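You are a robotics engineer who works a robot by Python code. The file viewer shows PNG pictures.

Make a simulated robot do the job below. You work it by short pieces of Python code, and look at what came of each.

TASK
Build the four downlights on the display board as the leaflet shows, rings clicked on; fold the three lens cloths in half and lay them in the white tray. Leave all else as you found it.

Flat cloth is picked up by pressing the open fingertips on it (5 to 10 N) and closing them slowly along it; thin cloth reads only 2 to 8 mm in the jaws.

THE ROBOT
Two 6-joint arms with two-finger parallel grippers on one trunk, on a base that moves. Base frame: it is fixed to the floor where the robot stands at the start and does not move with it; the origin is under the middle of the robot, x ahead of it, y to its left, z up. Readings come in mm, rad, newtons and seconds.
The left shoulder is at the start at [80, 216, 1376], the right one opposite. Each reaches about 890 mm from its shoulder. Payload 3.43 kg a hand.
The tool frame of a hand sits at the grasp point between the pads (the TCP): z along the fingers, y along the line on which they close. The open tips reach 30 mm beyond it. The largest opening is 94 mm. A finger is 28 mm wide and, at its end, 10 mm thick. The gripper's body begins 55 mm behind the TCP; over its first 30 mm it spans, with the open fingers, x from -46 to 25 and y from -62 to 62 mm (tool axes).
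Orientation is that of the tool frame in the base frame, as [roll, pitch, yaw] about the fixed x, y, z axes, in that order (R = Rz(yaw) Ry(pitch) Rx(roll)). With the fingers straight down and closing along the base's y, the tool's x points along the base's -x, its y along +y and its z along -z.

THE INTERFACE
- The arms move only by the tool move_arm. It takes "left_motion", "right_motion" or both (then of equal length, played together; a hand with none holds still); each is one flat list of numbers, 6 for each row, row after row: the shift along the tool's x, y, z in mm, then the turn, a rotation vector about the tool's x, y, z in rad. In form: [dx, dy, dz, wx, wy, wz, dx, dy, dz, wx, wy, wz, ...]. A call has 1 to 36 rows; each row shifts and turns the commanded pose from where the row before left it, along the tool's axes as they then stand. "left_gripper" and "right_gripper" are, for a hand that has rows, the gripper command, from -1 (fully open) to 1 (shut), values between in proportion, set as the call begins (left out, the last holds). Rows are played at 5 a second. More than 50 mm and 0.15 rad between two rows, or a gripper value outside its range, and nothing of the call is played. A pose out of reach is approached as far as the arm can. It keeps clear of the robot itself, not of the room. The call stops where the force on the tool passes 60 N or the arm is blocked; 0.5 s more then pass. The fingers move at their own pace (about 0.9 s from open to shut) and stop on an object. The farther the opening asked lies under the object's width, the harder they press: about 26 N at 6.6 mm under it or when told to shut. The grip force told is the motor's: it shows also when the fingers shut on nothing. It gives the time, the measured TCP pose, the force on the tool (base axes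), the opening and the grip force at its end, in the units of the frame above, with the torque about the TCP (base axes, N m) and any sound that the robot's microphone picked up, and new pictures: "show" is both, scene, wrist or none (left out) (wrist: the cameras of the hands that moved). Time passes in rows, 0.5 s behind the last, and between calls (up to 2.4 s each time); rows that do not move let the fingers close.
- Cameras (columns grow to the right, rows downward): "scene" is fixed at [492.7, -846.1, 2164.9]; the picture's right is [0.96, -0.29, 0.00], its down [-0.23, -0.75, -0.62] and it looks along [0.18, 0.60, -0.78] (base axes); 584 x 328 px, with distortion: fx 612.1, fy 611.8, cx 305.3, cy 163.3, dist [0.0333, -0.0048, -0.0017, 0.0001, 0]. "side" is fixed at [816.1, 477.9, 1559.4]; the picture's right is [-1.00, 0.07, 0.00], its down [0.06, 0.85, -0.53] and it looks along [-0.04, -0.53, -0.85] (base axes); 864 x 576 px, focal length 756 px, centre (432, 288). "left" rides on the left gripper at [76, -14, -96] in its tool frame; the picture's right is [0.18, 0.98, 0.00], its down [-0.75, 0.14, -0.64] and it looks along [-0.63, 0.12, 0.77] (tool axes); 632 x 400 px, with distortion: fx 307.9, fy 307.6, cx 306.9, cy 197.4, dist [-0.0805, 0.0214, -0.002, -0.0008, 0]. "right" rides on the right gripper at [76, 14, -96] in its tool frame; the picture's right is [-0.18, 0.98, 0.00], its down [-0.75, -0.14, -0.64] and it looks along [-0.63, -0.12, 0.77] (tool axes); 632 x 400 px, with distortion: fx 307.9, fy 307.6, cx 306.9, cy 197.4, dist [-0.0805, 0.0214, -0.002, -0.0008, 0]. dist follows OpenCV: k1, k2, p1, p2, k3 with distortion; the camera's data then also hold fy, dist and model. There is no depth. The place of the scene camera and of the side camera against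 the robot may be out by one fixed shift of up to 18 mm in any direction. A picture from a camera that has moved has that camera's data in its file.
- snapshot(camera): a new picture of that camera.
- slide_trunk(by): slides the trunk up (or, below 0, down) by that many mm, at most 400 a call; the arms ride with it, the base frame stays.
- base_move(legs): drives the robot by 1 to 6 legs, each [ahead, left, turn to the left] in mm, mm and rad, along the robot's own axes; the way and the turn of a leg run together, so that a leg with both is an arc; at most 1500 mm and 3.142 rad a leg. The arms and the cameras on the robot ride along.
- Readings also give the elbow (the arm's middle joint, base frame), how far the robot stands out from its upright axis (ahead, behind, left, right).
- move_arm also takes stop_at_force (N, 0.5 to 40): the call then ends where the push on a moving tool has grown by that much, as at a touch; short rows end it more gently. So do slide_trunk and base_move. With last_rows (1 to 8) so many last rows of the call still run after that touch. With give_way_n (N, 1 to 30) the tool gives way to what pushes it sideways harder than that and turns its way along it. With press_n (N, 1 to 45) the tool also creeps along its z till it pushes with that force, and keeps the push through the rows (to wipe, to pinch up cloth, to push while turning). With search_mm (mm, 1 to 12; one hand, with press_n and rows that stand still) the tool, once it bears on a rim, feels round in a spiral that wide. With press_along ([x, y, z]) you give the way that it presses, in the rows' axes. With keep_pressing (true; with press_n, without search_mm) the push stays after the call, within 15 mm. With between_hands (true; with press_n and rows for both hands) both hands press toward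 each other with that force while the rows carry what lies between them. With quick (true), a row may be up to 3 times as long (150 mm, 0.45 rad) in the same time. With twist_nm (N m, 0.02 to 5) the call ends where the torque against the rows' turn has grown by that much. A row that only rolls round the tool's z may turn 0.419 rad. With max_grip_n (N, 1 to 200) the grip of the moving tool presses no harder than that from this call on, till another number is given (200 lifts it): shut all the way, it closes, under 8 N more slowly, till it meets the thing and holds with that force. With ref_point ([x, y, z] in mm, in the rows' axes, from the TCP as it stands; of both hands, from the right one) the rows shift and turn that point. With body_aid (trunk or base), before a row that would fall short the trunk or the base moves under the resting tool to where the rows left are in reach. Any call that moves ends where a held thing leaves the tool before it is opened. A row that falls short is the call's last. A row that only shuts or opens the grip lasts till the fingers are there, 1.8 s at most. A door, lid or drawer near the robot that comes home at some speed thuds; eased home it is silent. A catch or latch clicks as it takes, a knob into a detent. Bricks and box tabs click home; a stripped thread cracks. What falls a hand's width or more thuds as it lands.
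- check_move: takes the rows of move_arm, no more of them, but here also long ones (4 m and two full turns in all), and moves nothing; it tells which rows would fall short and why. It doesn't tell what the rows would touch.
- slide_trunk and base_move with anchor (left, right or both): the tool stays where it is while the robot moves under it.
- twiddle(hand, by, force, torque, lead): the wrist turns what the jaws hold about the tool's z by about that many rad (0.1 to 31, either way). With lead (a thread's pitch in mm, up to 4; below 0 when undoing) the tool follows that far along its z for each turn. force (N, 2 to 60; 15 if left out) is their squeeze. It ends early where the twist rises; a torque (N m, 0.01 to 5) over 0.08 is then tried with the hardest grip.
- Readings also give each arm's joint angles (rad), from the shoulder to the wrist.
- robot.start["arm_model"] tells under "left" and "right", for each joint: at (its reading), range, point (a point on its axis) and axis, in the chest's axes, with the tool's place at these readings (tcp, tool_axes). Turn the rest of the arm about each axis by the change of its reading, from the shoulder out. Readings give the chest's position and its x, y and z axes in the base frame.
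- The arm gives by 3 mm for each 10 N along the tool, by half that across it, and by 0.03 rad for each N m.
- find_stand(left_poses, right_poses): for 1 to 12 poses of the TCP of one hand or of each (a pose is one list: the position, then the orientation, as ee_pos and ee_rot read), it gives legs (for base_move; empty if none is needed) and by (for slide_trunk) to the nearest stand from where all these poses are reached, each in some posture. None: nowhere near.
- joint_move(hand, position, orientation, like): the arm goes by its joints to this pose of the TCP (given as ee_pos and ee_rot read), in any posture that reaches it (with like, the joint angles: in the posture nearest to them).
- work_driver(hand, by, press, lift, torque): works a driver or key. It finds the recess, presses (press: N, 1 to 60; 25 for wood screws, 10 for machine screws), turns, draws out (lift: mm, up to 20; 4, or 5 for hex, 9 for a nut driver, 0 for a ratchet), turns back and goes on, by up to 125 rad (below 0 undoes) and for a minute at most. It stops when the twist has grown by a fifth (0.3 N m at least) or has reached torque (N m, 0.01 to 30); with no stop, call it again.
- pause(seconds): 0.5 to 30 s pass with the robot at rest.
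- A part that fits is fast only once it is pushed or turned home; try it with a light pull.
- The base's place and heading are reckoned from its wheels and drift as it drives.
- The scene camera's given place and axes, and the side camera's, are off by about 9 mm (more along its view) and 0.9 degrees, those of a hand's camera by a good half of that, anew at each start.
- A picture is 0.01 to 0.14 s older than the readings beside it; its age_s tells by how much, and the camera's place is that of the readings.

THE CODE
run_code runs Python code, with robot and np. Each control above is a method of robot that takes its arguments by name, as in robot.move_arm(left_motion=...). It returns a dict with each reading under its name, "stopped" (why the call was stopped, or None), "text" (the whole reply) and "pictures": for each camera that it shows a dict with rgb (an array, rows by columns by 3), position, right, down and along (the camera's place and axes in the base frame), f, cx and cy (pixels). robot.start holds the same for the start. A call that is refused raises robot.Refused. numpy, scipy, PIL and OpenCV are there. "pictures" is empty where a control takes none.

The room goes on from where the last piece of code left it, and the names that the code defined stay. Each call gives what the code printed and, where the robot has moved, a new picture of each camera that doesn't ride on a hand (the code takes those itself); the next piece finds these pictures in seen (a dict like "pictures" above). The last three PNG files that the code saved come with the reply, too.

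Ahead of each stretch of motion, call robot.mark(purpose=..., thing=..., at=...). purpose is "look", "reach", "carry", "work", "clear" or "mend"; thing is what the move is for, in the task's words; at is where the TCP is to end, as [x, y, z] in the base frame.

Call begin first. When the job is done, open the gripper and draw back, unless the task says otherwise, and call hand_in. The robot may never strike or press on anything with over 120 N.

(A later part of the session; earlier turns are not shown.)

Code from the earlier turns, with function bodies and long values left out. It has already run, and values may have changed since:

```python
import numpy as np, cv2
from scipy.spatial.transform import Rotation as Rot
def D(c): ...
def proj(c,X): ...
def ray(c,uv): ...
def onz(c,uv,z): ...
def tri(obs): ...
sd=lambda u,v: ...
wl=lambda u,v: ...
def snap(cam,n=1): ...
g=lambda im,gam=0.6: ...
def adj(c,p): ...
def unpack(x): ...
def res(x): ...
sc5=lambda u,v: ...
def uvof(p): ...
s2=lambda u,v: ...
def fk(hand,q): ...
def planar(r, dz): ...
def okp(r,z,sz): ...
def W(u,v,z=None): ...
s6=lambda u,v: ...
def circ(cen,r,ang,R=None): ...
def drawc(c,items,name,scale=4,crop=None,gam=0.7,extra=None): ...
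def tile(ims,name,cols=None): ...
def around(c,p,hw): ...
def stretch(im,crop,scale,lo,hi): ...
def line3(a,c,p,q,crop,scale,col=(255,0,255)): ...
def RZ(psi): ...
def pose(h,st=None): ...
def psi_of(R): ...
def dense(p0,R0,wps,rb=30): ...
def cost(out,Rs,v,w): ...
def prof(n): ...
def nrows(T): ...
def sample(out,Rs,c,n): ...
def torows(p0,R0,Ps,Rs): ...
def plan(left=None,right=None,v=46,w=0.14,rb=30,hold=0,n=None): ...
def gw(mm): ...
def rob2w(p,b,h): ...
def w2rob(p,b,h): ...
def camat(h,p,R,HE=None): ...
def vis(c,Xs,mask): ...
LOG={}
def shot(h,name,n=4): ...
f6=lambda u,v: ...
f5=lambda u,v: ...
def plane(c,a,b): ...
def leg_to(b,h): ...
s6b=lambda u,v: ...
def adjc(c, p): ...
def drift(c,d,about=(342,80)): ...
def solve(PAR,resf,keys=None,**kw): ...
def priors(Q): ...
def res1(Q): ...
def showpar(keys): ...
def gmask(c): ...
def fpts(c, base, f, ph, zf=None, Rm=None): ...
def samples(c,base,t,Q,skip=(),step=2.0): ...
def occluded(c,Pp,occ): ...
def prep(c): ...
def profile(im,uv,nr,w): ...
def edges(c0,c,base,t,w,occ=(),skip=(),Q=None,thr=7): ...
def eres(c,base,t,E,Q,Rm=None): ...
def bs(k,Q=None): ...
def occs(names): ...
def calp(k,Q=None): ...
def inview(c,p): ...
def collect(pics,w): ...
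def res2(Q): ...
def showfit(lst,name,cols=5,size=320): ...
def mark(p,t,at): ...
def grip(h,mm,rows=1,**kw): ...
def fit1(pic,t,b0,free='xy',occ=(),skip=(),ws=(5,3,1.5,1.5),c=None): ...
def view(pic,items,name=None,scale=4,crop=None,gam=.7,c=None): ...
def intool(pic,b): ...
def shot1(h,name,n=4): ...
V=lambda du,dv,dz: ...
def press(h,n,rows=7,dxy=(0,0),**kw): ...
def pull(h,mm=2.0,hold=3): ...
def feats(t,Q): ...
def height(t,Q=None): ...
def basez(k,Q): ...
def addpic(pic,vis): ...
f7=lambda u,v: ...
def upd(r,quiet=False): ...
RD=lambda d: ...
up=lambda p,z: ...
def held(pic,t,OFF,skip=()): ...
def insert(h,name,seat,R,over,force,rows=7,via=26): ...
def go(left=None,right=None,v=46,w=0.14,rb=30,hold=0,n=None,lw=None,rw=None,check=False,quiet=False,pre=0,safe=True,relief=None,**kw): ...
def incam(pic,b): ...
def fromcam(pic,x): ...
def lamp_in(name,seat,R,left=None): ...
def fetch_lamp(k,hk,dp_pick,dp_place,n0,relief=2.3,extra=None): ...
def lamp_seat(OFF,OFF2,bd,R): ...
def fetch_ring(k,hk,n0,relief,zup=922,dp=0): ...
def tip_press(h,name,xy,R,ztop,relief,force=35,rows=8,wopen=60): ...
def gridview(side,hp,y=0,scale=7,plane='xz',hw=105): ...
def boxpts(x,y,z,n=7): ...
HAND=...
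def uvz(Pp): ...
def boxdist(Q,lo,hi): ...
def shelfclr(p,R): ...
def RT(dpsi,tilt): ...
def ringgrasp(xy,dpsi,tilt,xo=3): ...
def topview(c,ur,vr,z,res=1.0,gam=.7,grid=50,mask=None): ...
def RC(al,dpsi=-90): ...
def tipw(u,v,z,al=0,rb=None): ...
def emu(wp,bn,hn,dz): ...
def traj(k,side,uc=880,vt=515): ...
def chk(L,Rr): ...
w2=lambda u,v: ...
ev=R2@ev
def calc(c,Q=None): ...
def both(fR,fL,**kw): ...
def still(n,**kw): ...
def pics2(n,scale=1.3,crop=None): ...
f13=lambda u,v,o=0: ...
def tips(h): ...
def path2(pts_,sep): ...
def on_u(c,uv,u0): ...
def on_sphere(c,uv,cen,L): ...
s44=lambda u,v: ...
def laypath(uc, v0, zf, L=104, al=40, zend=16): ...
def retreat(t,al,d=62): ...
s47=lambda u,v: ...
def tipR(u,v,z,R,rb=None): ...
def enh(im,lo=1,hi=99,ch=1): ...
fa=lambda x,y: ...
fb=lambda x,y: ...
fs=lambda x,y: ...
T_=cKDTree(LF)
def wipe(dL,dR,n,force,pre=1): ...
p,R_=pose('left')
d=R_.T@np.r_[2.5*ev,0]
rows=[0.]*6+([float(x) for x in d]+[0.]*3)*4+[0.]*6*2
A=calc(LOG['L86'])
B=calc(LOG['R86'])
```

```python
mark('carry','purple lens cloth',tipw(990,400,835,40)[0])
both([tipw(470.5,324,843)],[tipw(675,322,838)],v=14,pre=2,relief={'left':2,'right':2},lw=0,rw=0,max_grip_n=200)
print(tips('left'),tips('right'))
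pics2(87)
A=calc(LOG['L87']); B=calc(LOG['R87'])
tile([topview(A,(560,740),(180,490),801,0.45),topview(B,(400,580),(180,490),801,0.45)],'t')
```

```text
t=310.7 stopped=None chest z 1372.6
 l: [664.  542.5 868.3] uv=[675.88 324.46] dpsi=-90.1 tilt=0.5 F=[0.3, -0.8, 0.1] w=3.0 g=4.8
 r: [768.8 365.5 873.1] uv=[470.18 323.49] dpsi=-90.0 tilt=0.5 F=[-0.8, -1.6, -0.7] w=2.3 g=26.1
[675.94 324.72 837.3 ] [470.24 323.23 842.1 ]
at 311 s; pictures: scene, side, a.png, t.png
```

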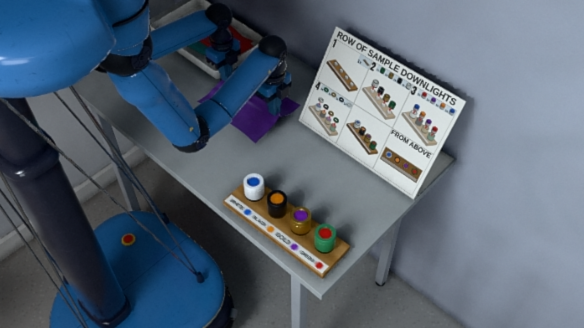

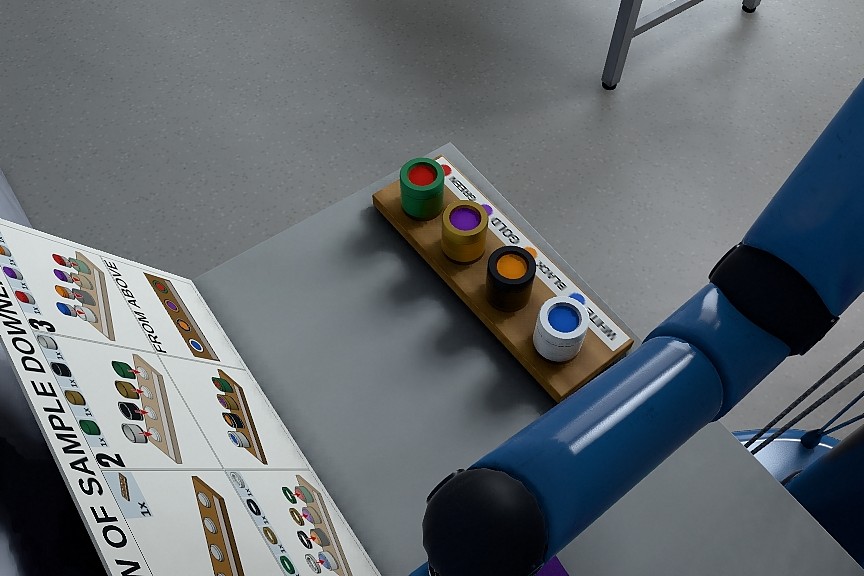

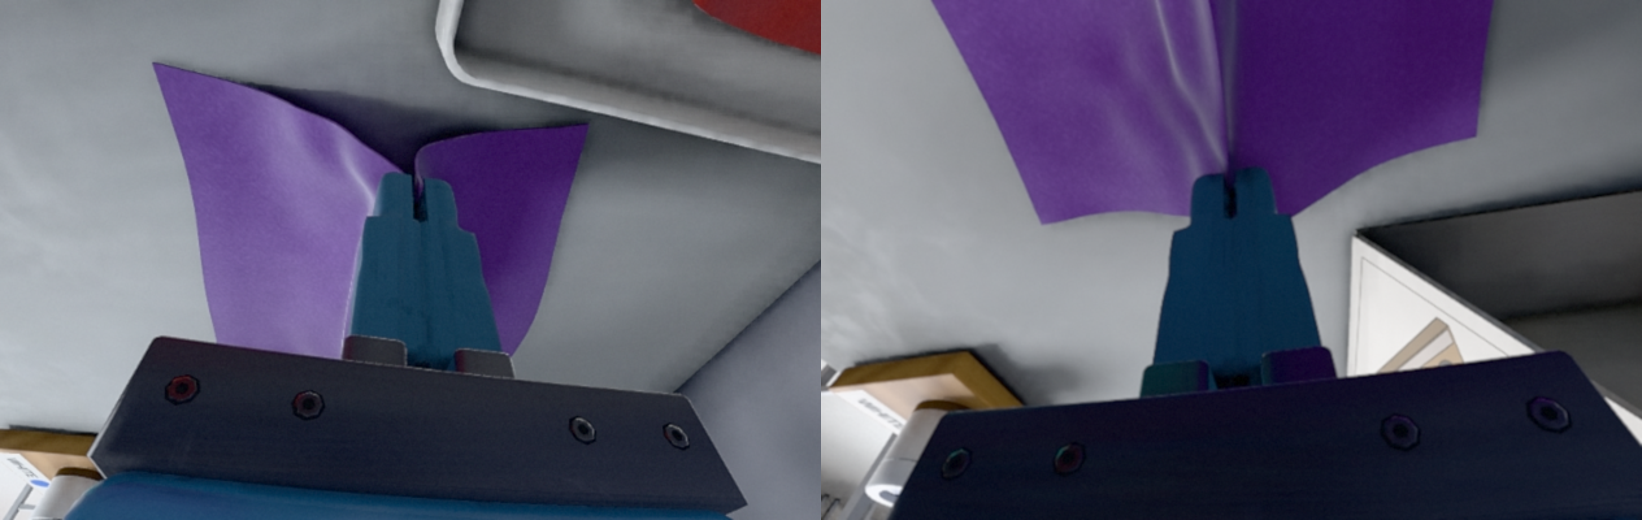

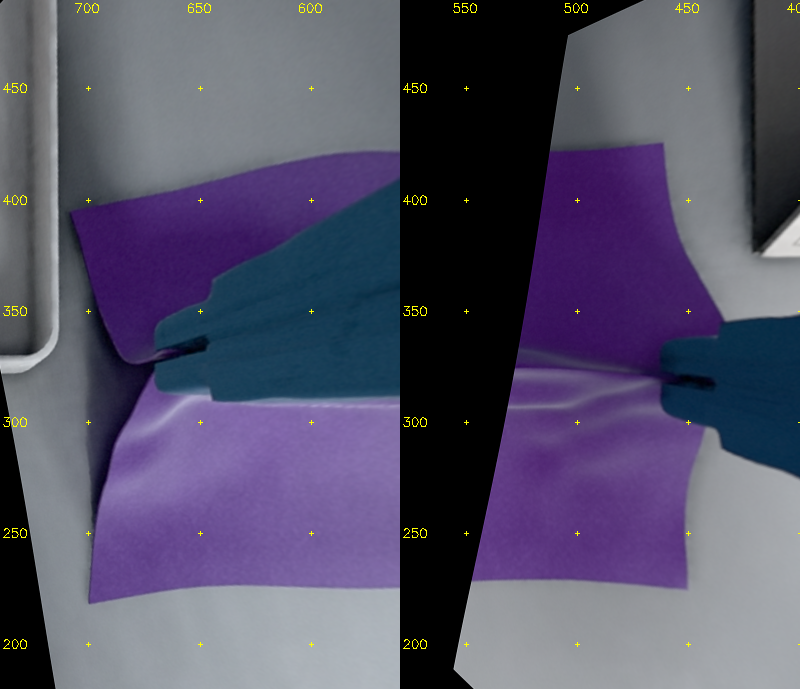

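```python
sep=tips('left')[0]-tips('right')[0]; uc0=(tips('left')[0]+tips('right')[0])/2; uc=886
carry=[(uc0+1,325,915,4,20),(uc0+12,335,958,14,25),(730,405,968,28,90),(uc,490,952,40)]
lay=[(uc,490,929,40,4),(uc,477,922,40,8),(uc,464,911,40,10),(uc,447,894,40,10),(uc,423,871,40,10),(uc,398,838,40)]
Rw,Lw=path2(carry,sep)
both(Rw,Lw,v=30,check=True)
R2,L2=path2(carry+lay+[(uc,358,885,40)],sep); both(R2,L2,v=40,check=True)
p0,R0=pose('right'); out,Rs=dense(p0,R0,Rw,30); Rs_=[r if isinstance(r,np.ndarray) else r.as_matrix() for r in Rs]
print(sep,uc0,'leaflet clearance',min(T_.query(uvz(p+HAND@R.T))[0].min() for p,R in zip(out,Rs_)))
```

```text
{'left_motion': 17, 'right_motion': 17} every row is in reach
{'left_motion': 18, 'right_motion': 18} every row is in reach
205.69607219490928 573.08988612809 leaflet clearance 54.787097430641474
at 311 s; pictures: scene, side
```

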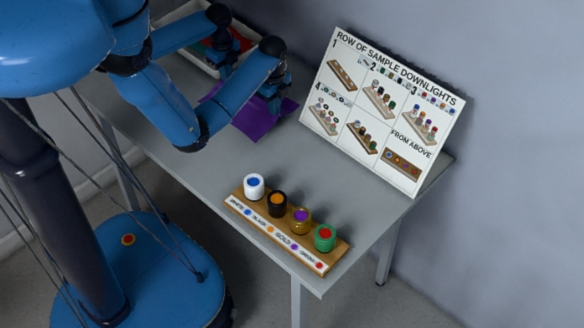

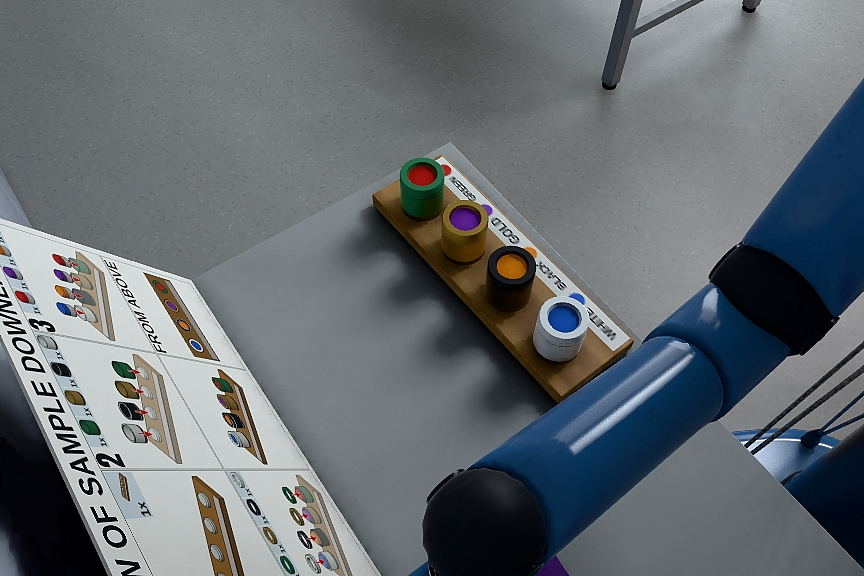

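```python
both(Rw,Lw,v=30)
print(tips('left'),tips('right'))
a=shot1('left','L88',6); b=shot1('right','R88',6); sc=shot1('scene','C88',8)
tile([drawc(a,[],None,1.3,None,.7),drawc(b,[],None,1.3,None,.7)],'a')
drawc(sc,[],'c',10,(170,0,275,85))
```

```text
t=314.6 stopped=None chest z 1372.6
 l: [627.1 886.4 973.4] uv=[989.92 469.39] dpsi=-89.7 tilt=39.7 F=[-1.8, -1.5, 0.8] w=3.0 g=4.2
 r: [733.3 708.9 976.6] uv=[783.07 469.37] dpsi=-89.6 tilt=40.1 F=[-0.1, -0.1, -0.8] w=2.3 g=26.4
[990.02 489.19 949.54] [783.31 489.33 952.88]
at 315 s; pictures: scene, side, a.png, c.png
```

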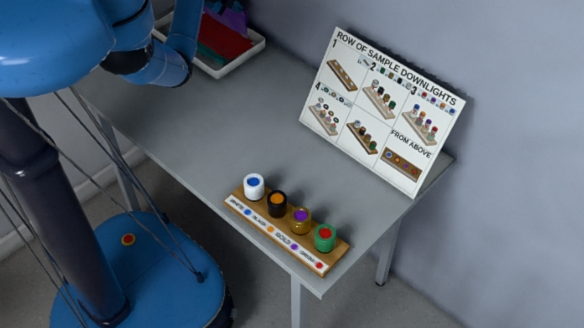

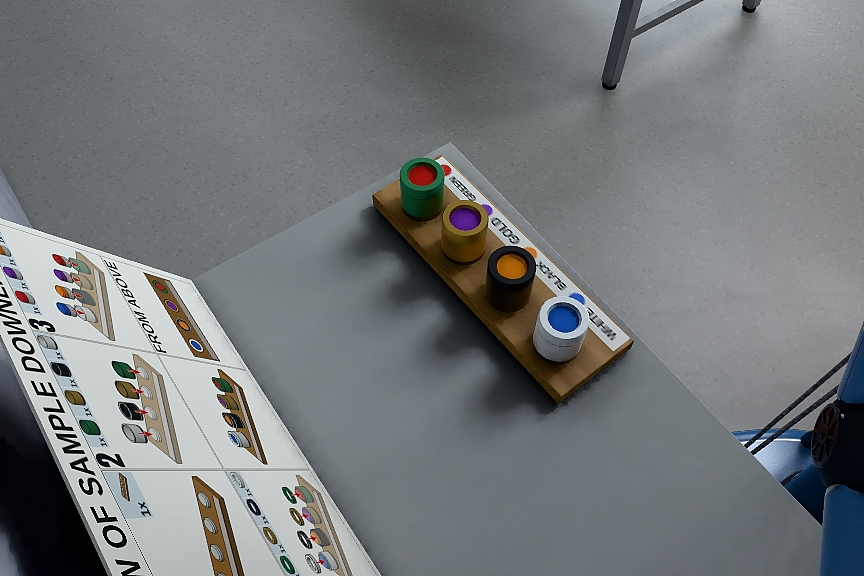

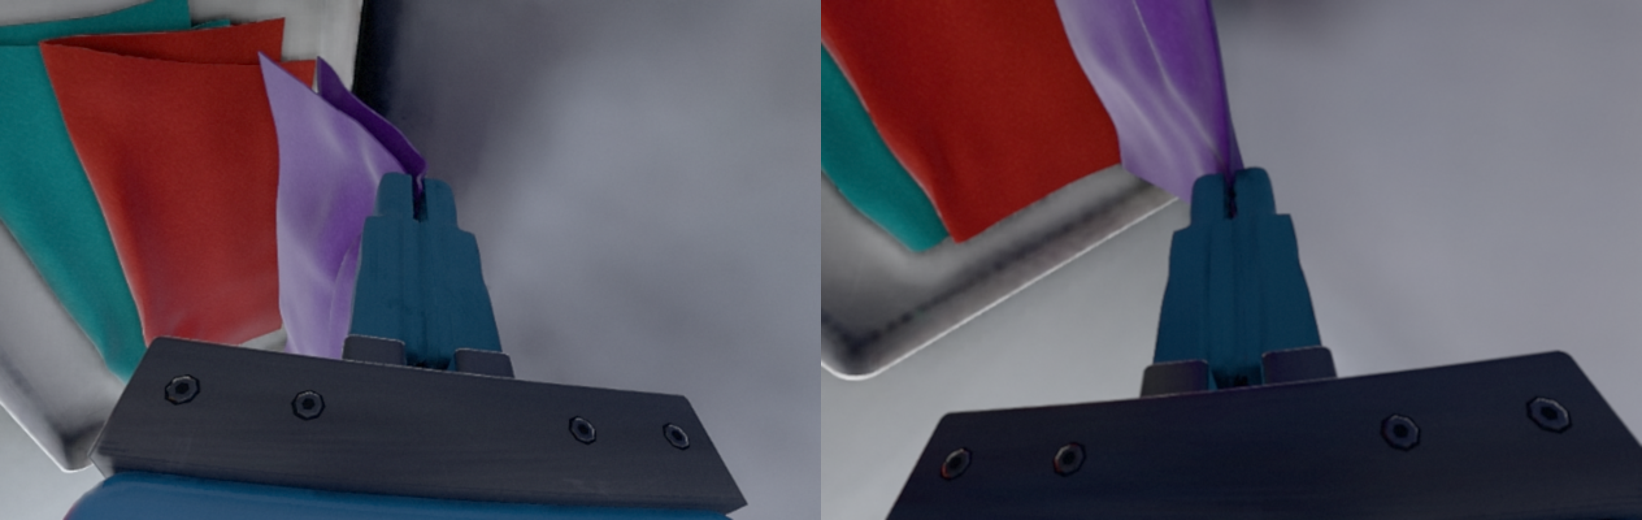

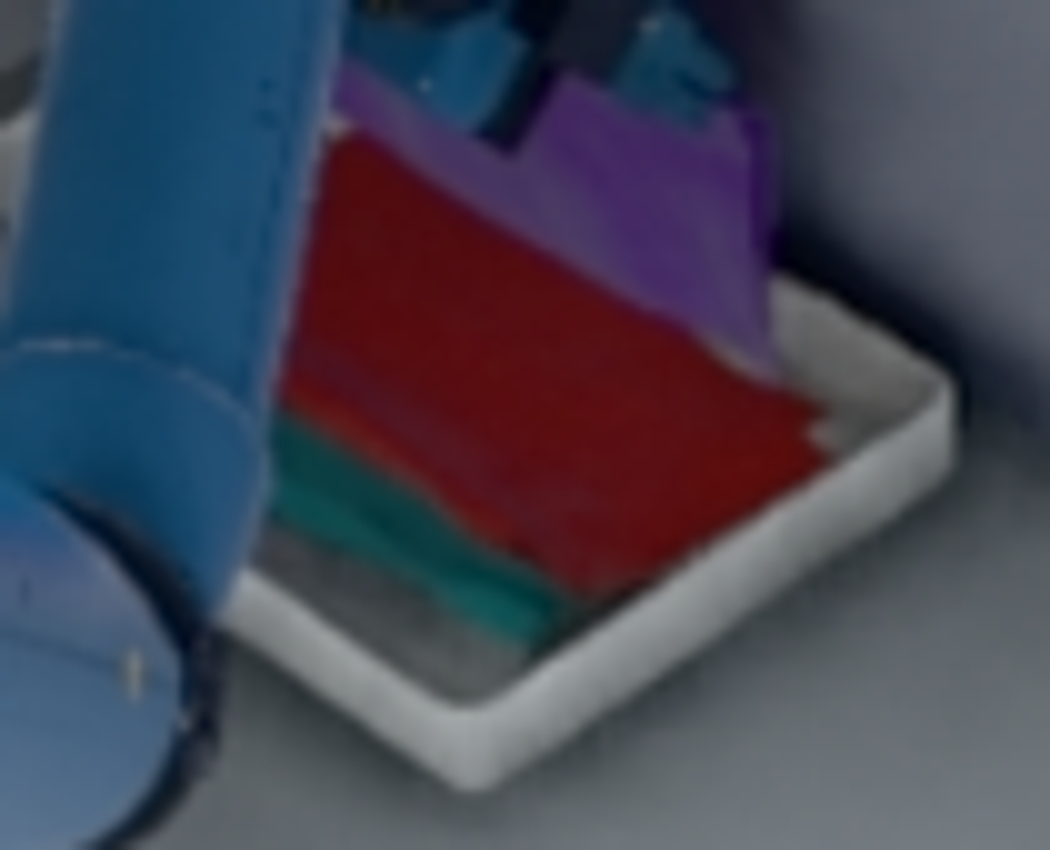

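```python
A=calc(LOG['L88']); B=calc(LOG['R88']); C=calc(LOG['C88'])
X,e=tri([(B,f13(1122,166,821)),(C,fs(783,388))]); print('right near',uvof(X),X[2],e)
for z in(832,838,844,850,858,864):
    print(z,'L near',uvof(onz(A,f13(258,51),z)),'L far',uvof(onz(A,f13(317,56),z)),'mid',uvof(onz(A,f13(279,200),z)),uvof(onz(B,f13(1058,3,821),z)))
```

```text
right near [764.3  497.52] 839.1702244016907 [np.float64(0.4930018812883993), np.float64(0.49300188128829553)]
832 L near [1010.91  482.31] L far [1008.31  515.84] mid [920.24 495.02] [848.31 497.78]
838 L near [1012.62  479.66] L far [1010.1   512.19] mid [924.65 491.98] [848.53 495.62]
844 L near [1014.33  477.01] L far [1011.88  508.54] mid [929.05 488.95] [848.76 493.45]
850 L near [1016.03  474.35] L far [1013.66  504.89] mid [933.45 485.92] [848.98 491.29]
858 L near [1018.31  470.81] L far [1016.04  500.02] mid [939.32 481.88] [849.27 488.41]
864 L near [1020.01  468.16] L far [1017.82  496.37] mid [943.72 478.85] [849.49 486.24]
at 315 s; pictures: none, as the robot has not moved
```

```python
lay=[(uc,492,927,40,4),(uc,471,921,40,8),(uc,453,909,40,10),(uc,436,893,40,10),(uc,414,870,40,10),(uc,394,839,40)]
Rw,Lw=path2(lay,sep)
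mark('work','purple lens cloth',Lw[-1][0])
both(Rw,Lw,v=12)
print(tips('left'),tips('right'))
a=shot1('left','L89',6); b=shot1('right','R89',6); sc=shot1('scene','C89',8)
tile([drawc(a,[],None,1.3,None,.7),drawc(b,[],None,1.3,None,.7)],'a')
drawc(sc,[],'c',10,(170,0,275,85))
A=calc(LOG['L89']); B=calc(LOG['R89']); C=calc(LOG['C89'])
tile([topview(A,(820,1070),(310,560),814,0.4),topview(B,(720,970),(310,560),814,0.4)],'t')
```

```text
t=318.4 stopped=None chest z 1372.7
 l: [545.9 836.2 862.9] uv=[988.54 373.94] dpsi=-89.7 tilt=40.3 F=[0.7, -0.3, 1.4] w=3.0 g=5.2
 r: [651.9 660.3 862.6] uv=[783.17 374.57] dpsi=-90.1 tilt=40.4 F=[-0.1, 1.2, 1.3] w=2.3 g=26.2
[988.59 393.99 839.26] [783.08 394.67 839.  ]
at 319 s; pictures: scene, side, a.png, c.png, t.png
```

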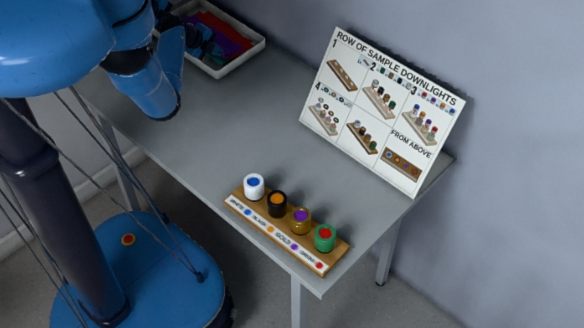

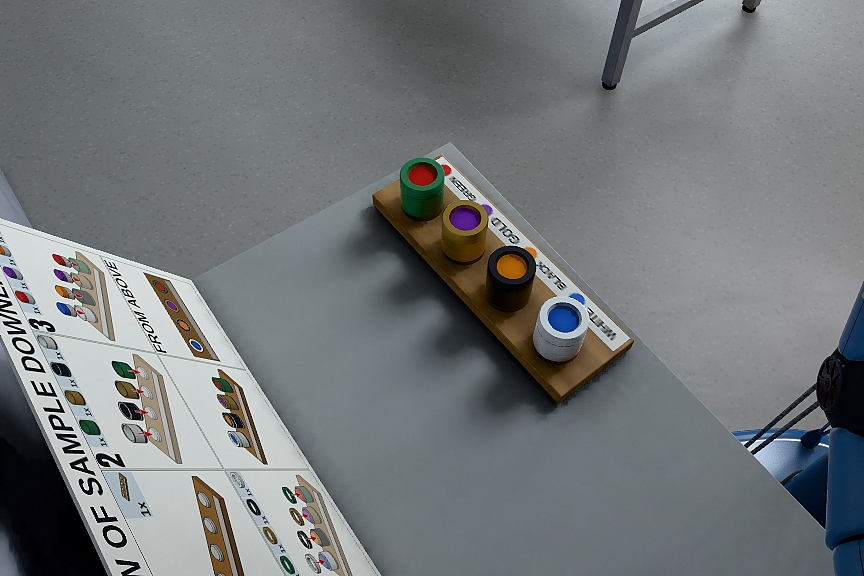

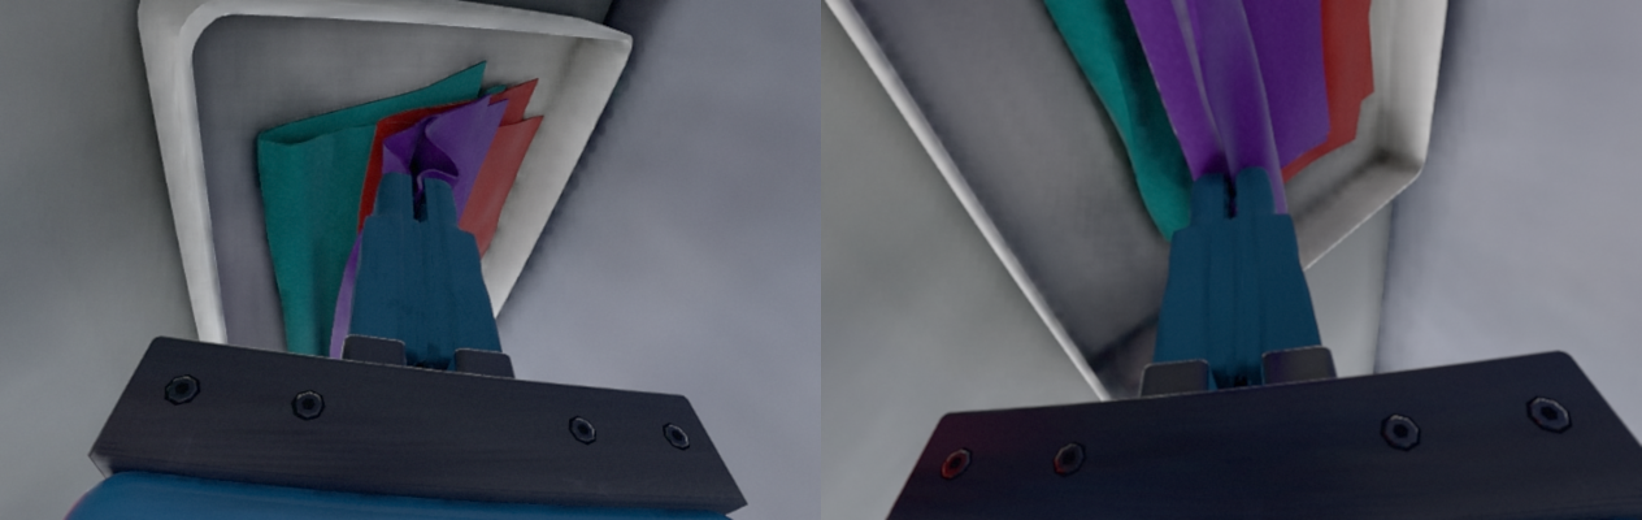

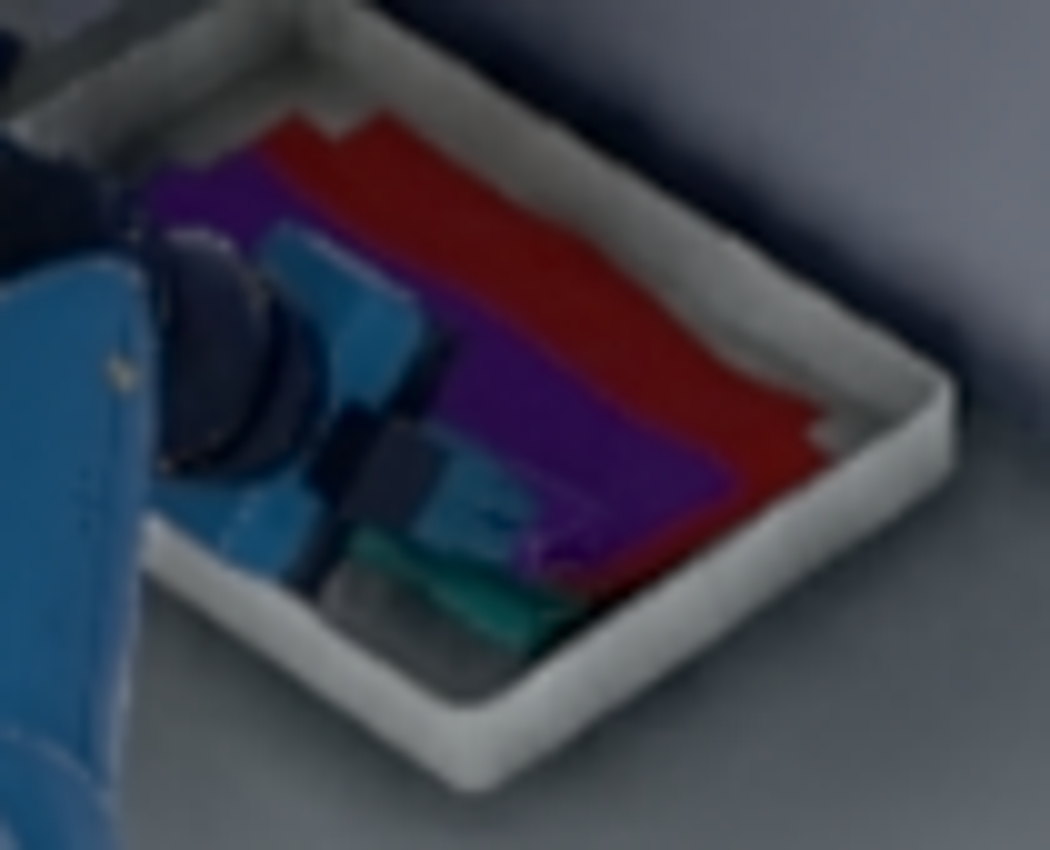

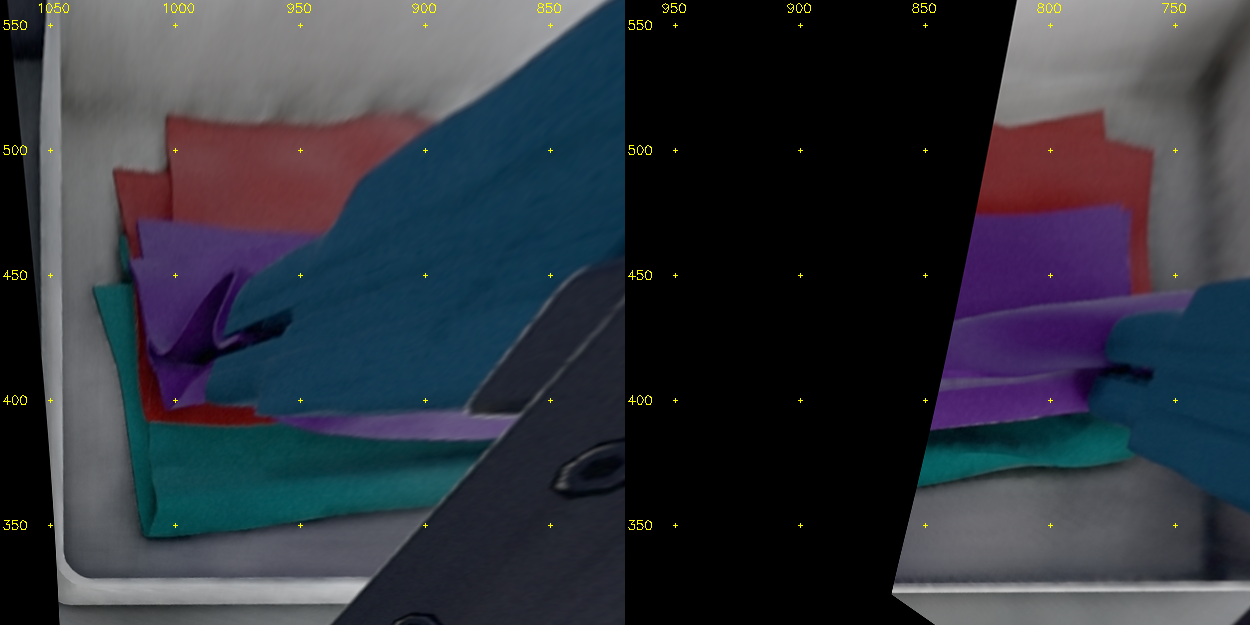

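```python
Rw,Lw=path2([(uc,377,836,37)],sep)
both(Rw+retreat((uc-sep/2,377,836),37),Lw+retreat((uc+sep/2,377,836),37),check=True)
mark('work','purple lens cloth',Lw[-1][0])
both(Rw,Lw,v=8)
print(tips('left'),tips('right'))
pics2(90)
A=calc(LOG['L90']); B=calc(LOG['R90'])
tile([topview(A,(820,1070),(310,560),814,0.4),topview(B,(720,970),(310,560),814,0.4)],'t')
```

```text
{'left_motion': 4, 'right_motion': 4} every row is in reach
t=319.7 stopped=None chest z 1372.6
 l: [532.3 828.2 860.6] uv=[988.66 358.16] dpsi=-90.2 tilt=36.8 F=[-0.8, -0.3, 1.0] w=3.0 g=5.2
 r: [637.3 652.  860.1] uv=[783.55 357.78] dpsi=-90.0 tilt=37.0 F=[0.1, 1.0, 0.8] w=2.3 g=26.4
[988.55 376.74 835.78] [783.55 376.43 835.34]
at 320 s; pictures: scene, side, a.png, t.png
```

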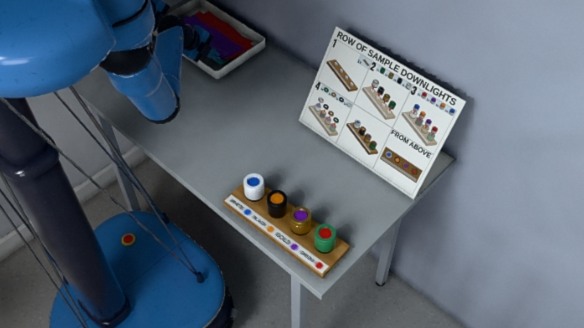

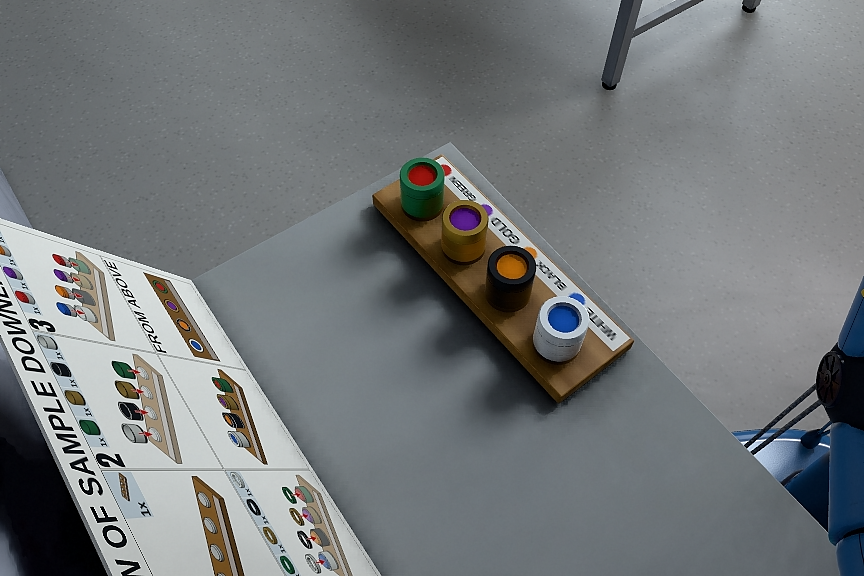

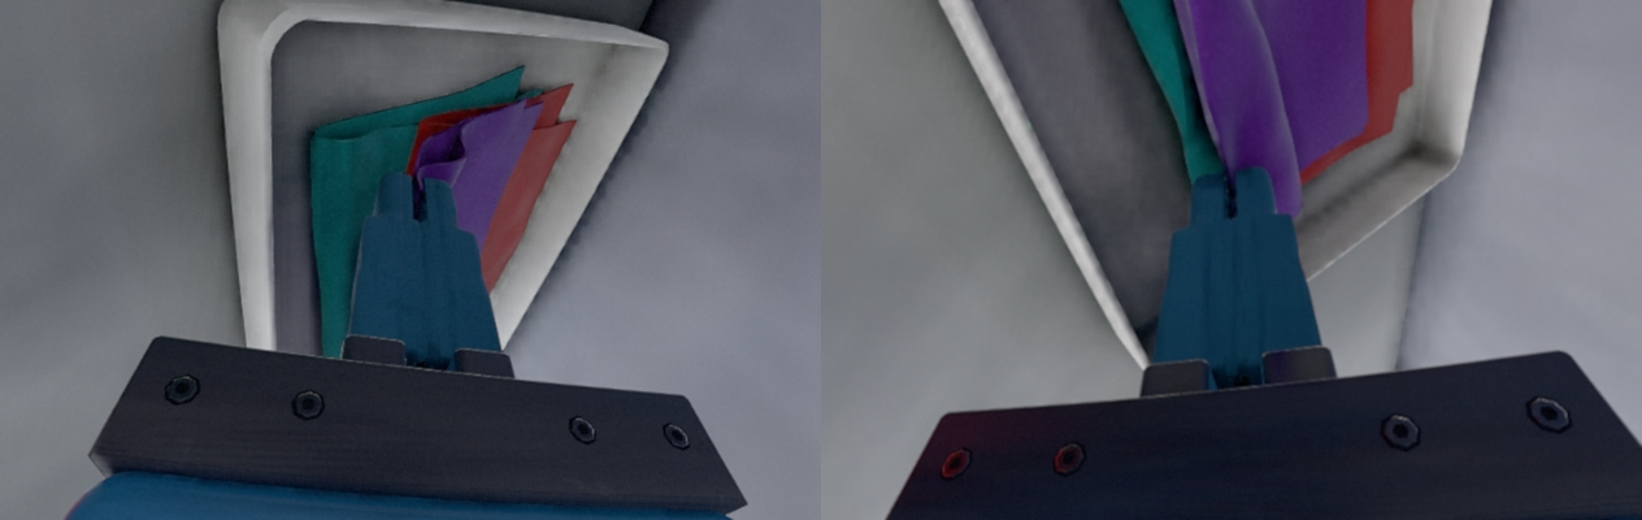

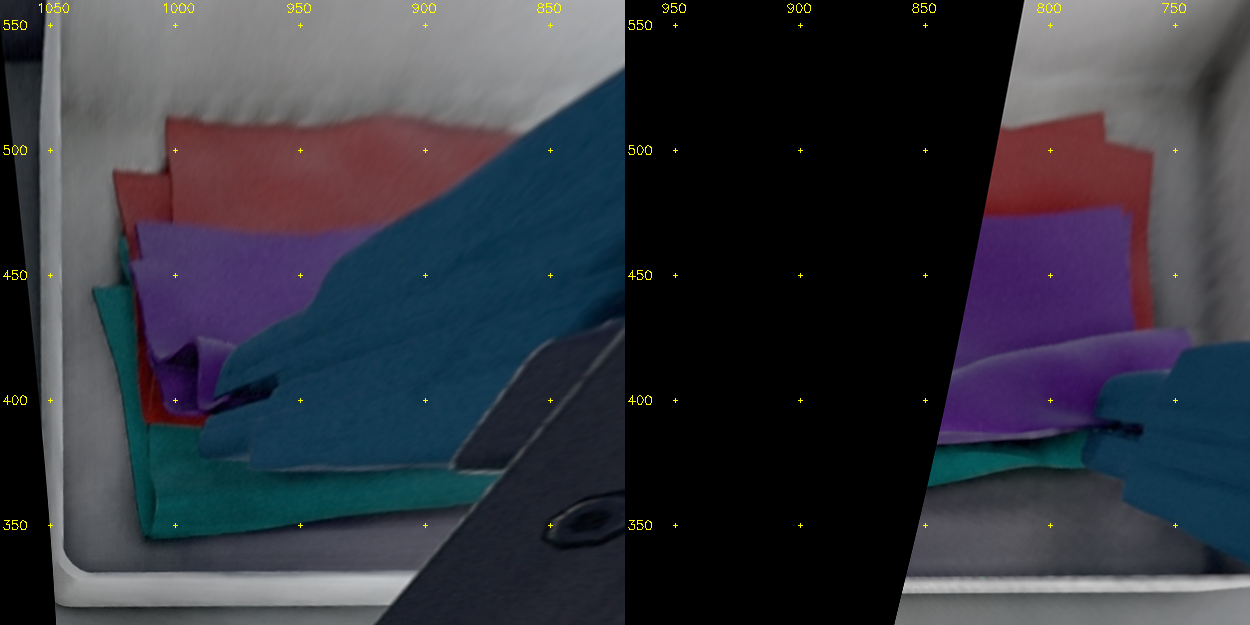

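```python
for vt,al in((364,33),(364,28),(368,33)):
    Rw,Lw=path2([(uc,vt,838,al)],sep); print(vt,al)
    both(Rw+retreat((uc-sep/2,vt,838),al),Lw+retreat((uc+sep/2,vt,838),al),v=14,check=True)
```

```text
364 33
{'left_motion': 7, 'right_motion': 7} every row is in reach
364 28
{'left_motion': 8, 'right_motion': 8} every row is in reach
368 33
{'left_motion': 7, 'right_motion': 7} every row is in reach
at 320 s; pictures: scene, side
```

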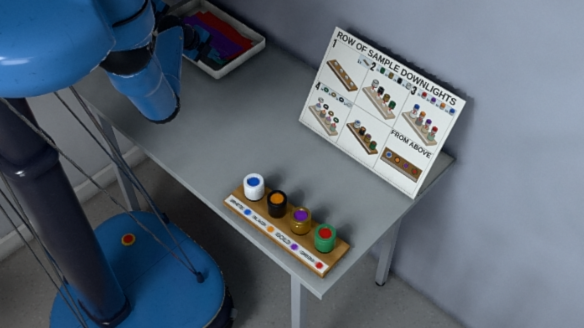

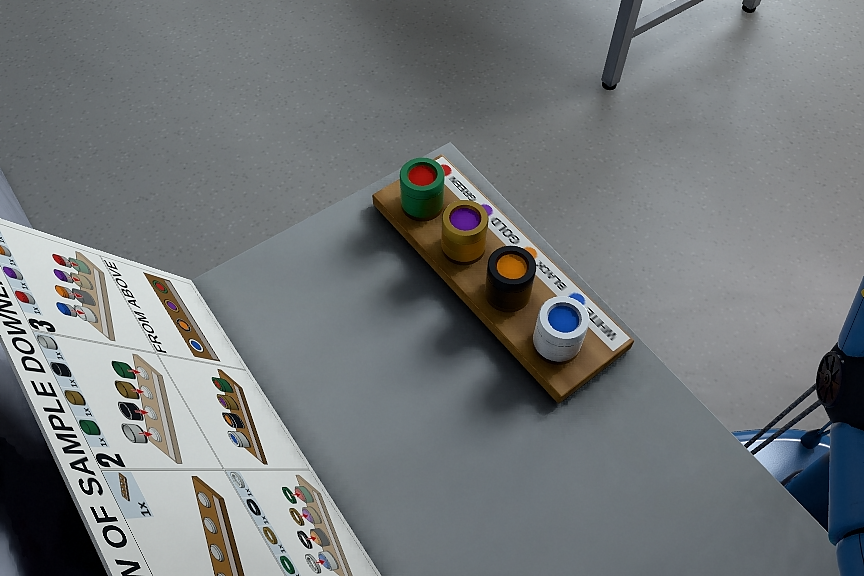

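```python
Rw,Lw=path2([(uc,364,838,33)],sep)
mark('work','purple lens cloth',Lw[-1][0])
both(Rw,Lw,v=8)
print(tips('left'),tips('right'))
pics2(91)
A=calc(LOG['L91']); B=calc(LOG['R91'])
tile([topview(A,(820,1070),(310,560),814,0.4),topview(B,(720,970),(310,560),814,0.4)],'t')
```

```text
t=320.7 stopped=None chest z 1372.6
 l: [522.3 822.8 864.5] uv=[989.16 346.8 ] dpsi=-90.2 tilt=33.1 F=[-0.9, 0.2, -0.1] w=3.0 g=4.9
 r: [629.4 645.8 864.5] uv=[782.28 347.81] dpsi=-90.0 tilt=32.6 F=[1.6, 0.8, 1.1] w=2.3 g=26.2
[989.06 363.73 838.53] [782.28 364.51 838.38]
at 321 s; pictures: scene, side, a.png, t.png
```

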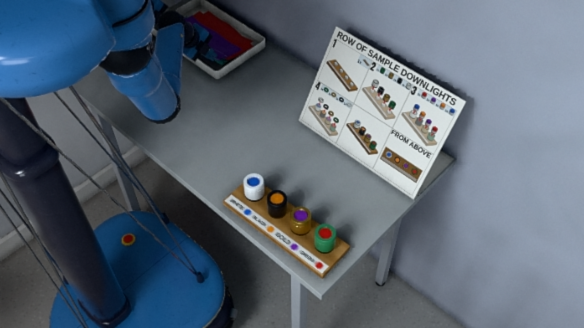

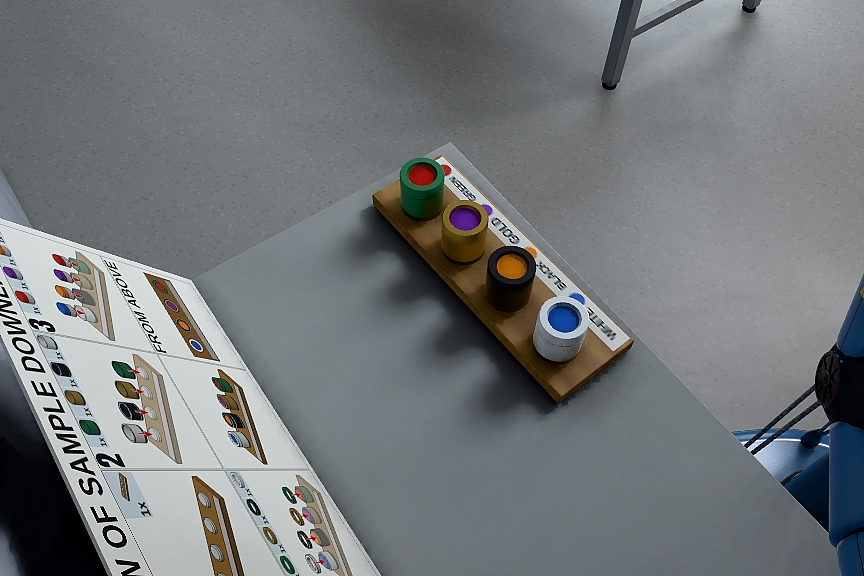

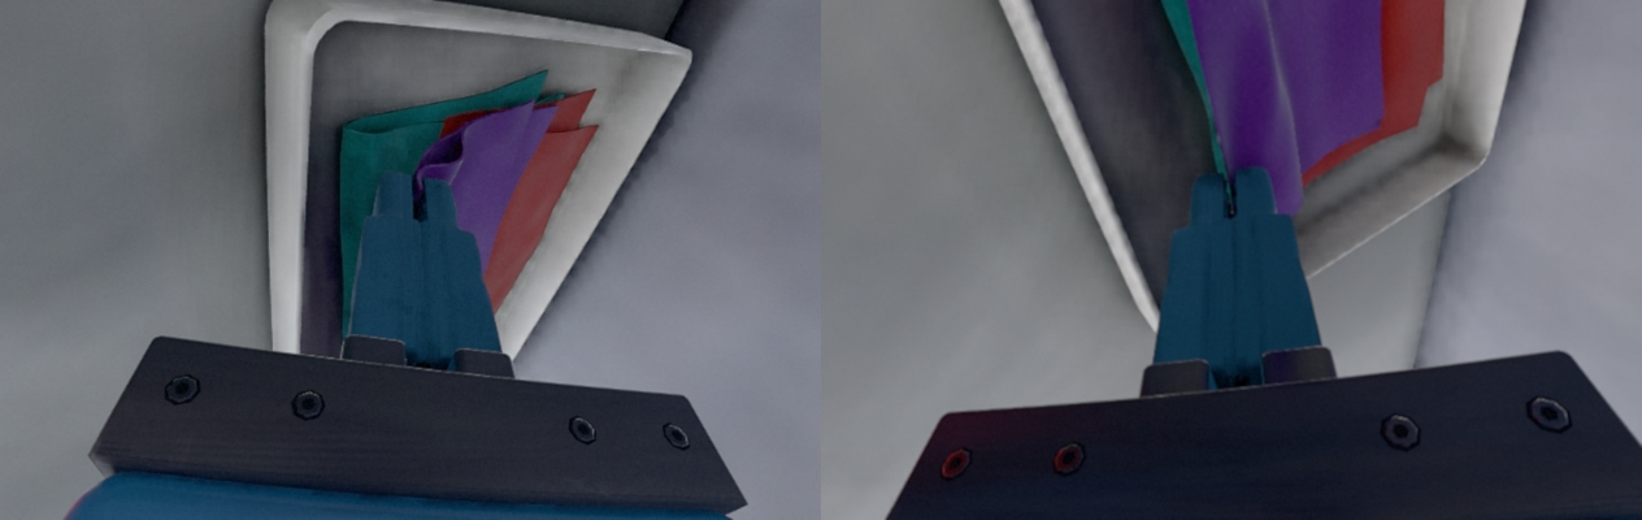

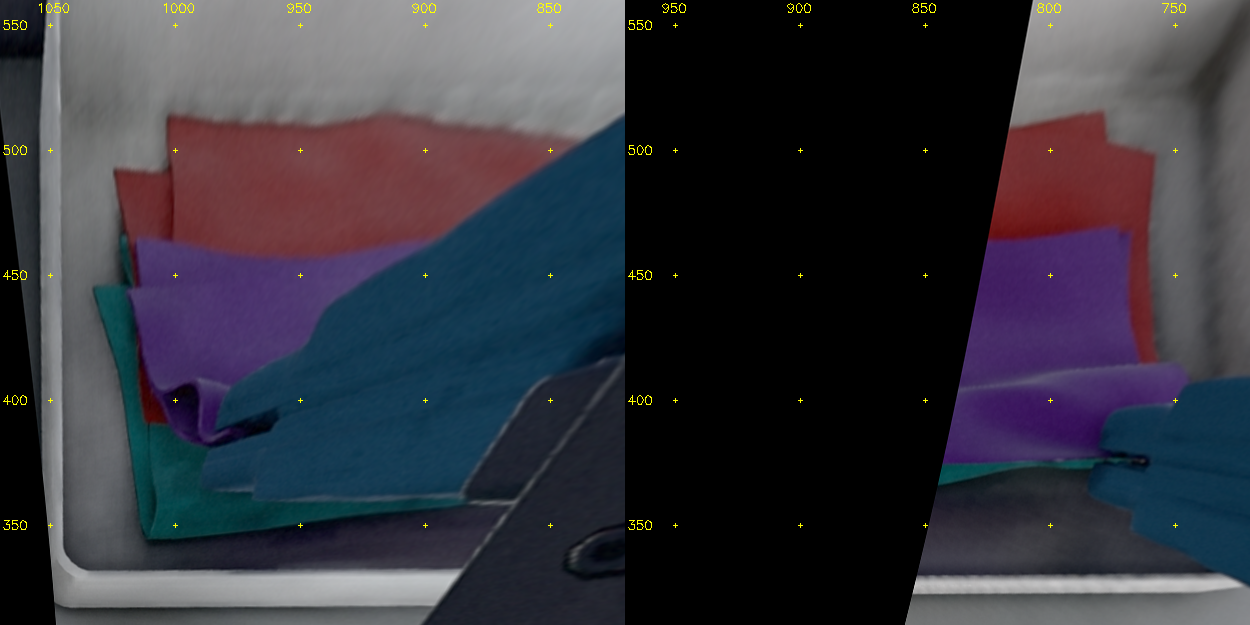

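```python
tl,tr=tips('left'),tips('right')
Rw,Lw=retreat(tr,33,70),retreat(tl,33,70)
mark('clear','purple lens cloth',Lw[-1][0])
both(Rw,Lw,v=14,pre=3,lw=20,rw=20)
print(tips('left'),tips('right'))
a=shot1('left','L92',6); b=shot1('right','R92',6); sc=shot1('scene','C92',8)
tile([drawc(a,[],None,1.3,None,.7),drawc(b,[],None,1.3,None,.7)],'a')
drawc(sc,[],'c',10,(170,0,275,85))
A=calc(LOG['L92']); B=calc(LOG['R92']); C=calc(LOG['C92'])
tile([topview(A,(820,1070),(310,560),814,0.4),topview(B,(720,970),(310,560),814,0.4)],'t')
```

```text
t=323.7 stopped=None chest z 1372.6
 l: [490.5 802.8 923.5] uv=[988.33 309.25] dpsi=-90.2 tilt=32.7 F=[-2.3, 0.8, 1.6] w=19.8 g=0.2
 r: [596.1 626.5 922.6] uv=[782.82 309.33] dpsi=-90.0 tilt=33.3 F=[-0.3, 1.6, 1.3] w=20.5 g=0.0
[988.41 325.99 897.41] [782.82 326.36 896.7 ]
at 324 s; pictures: scene, side, a.png, c.png, t.png
```

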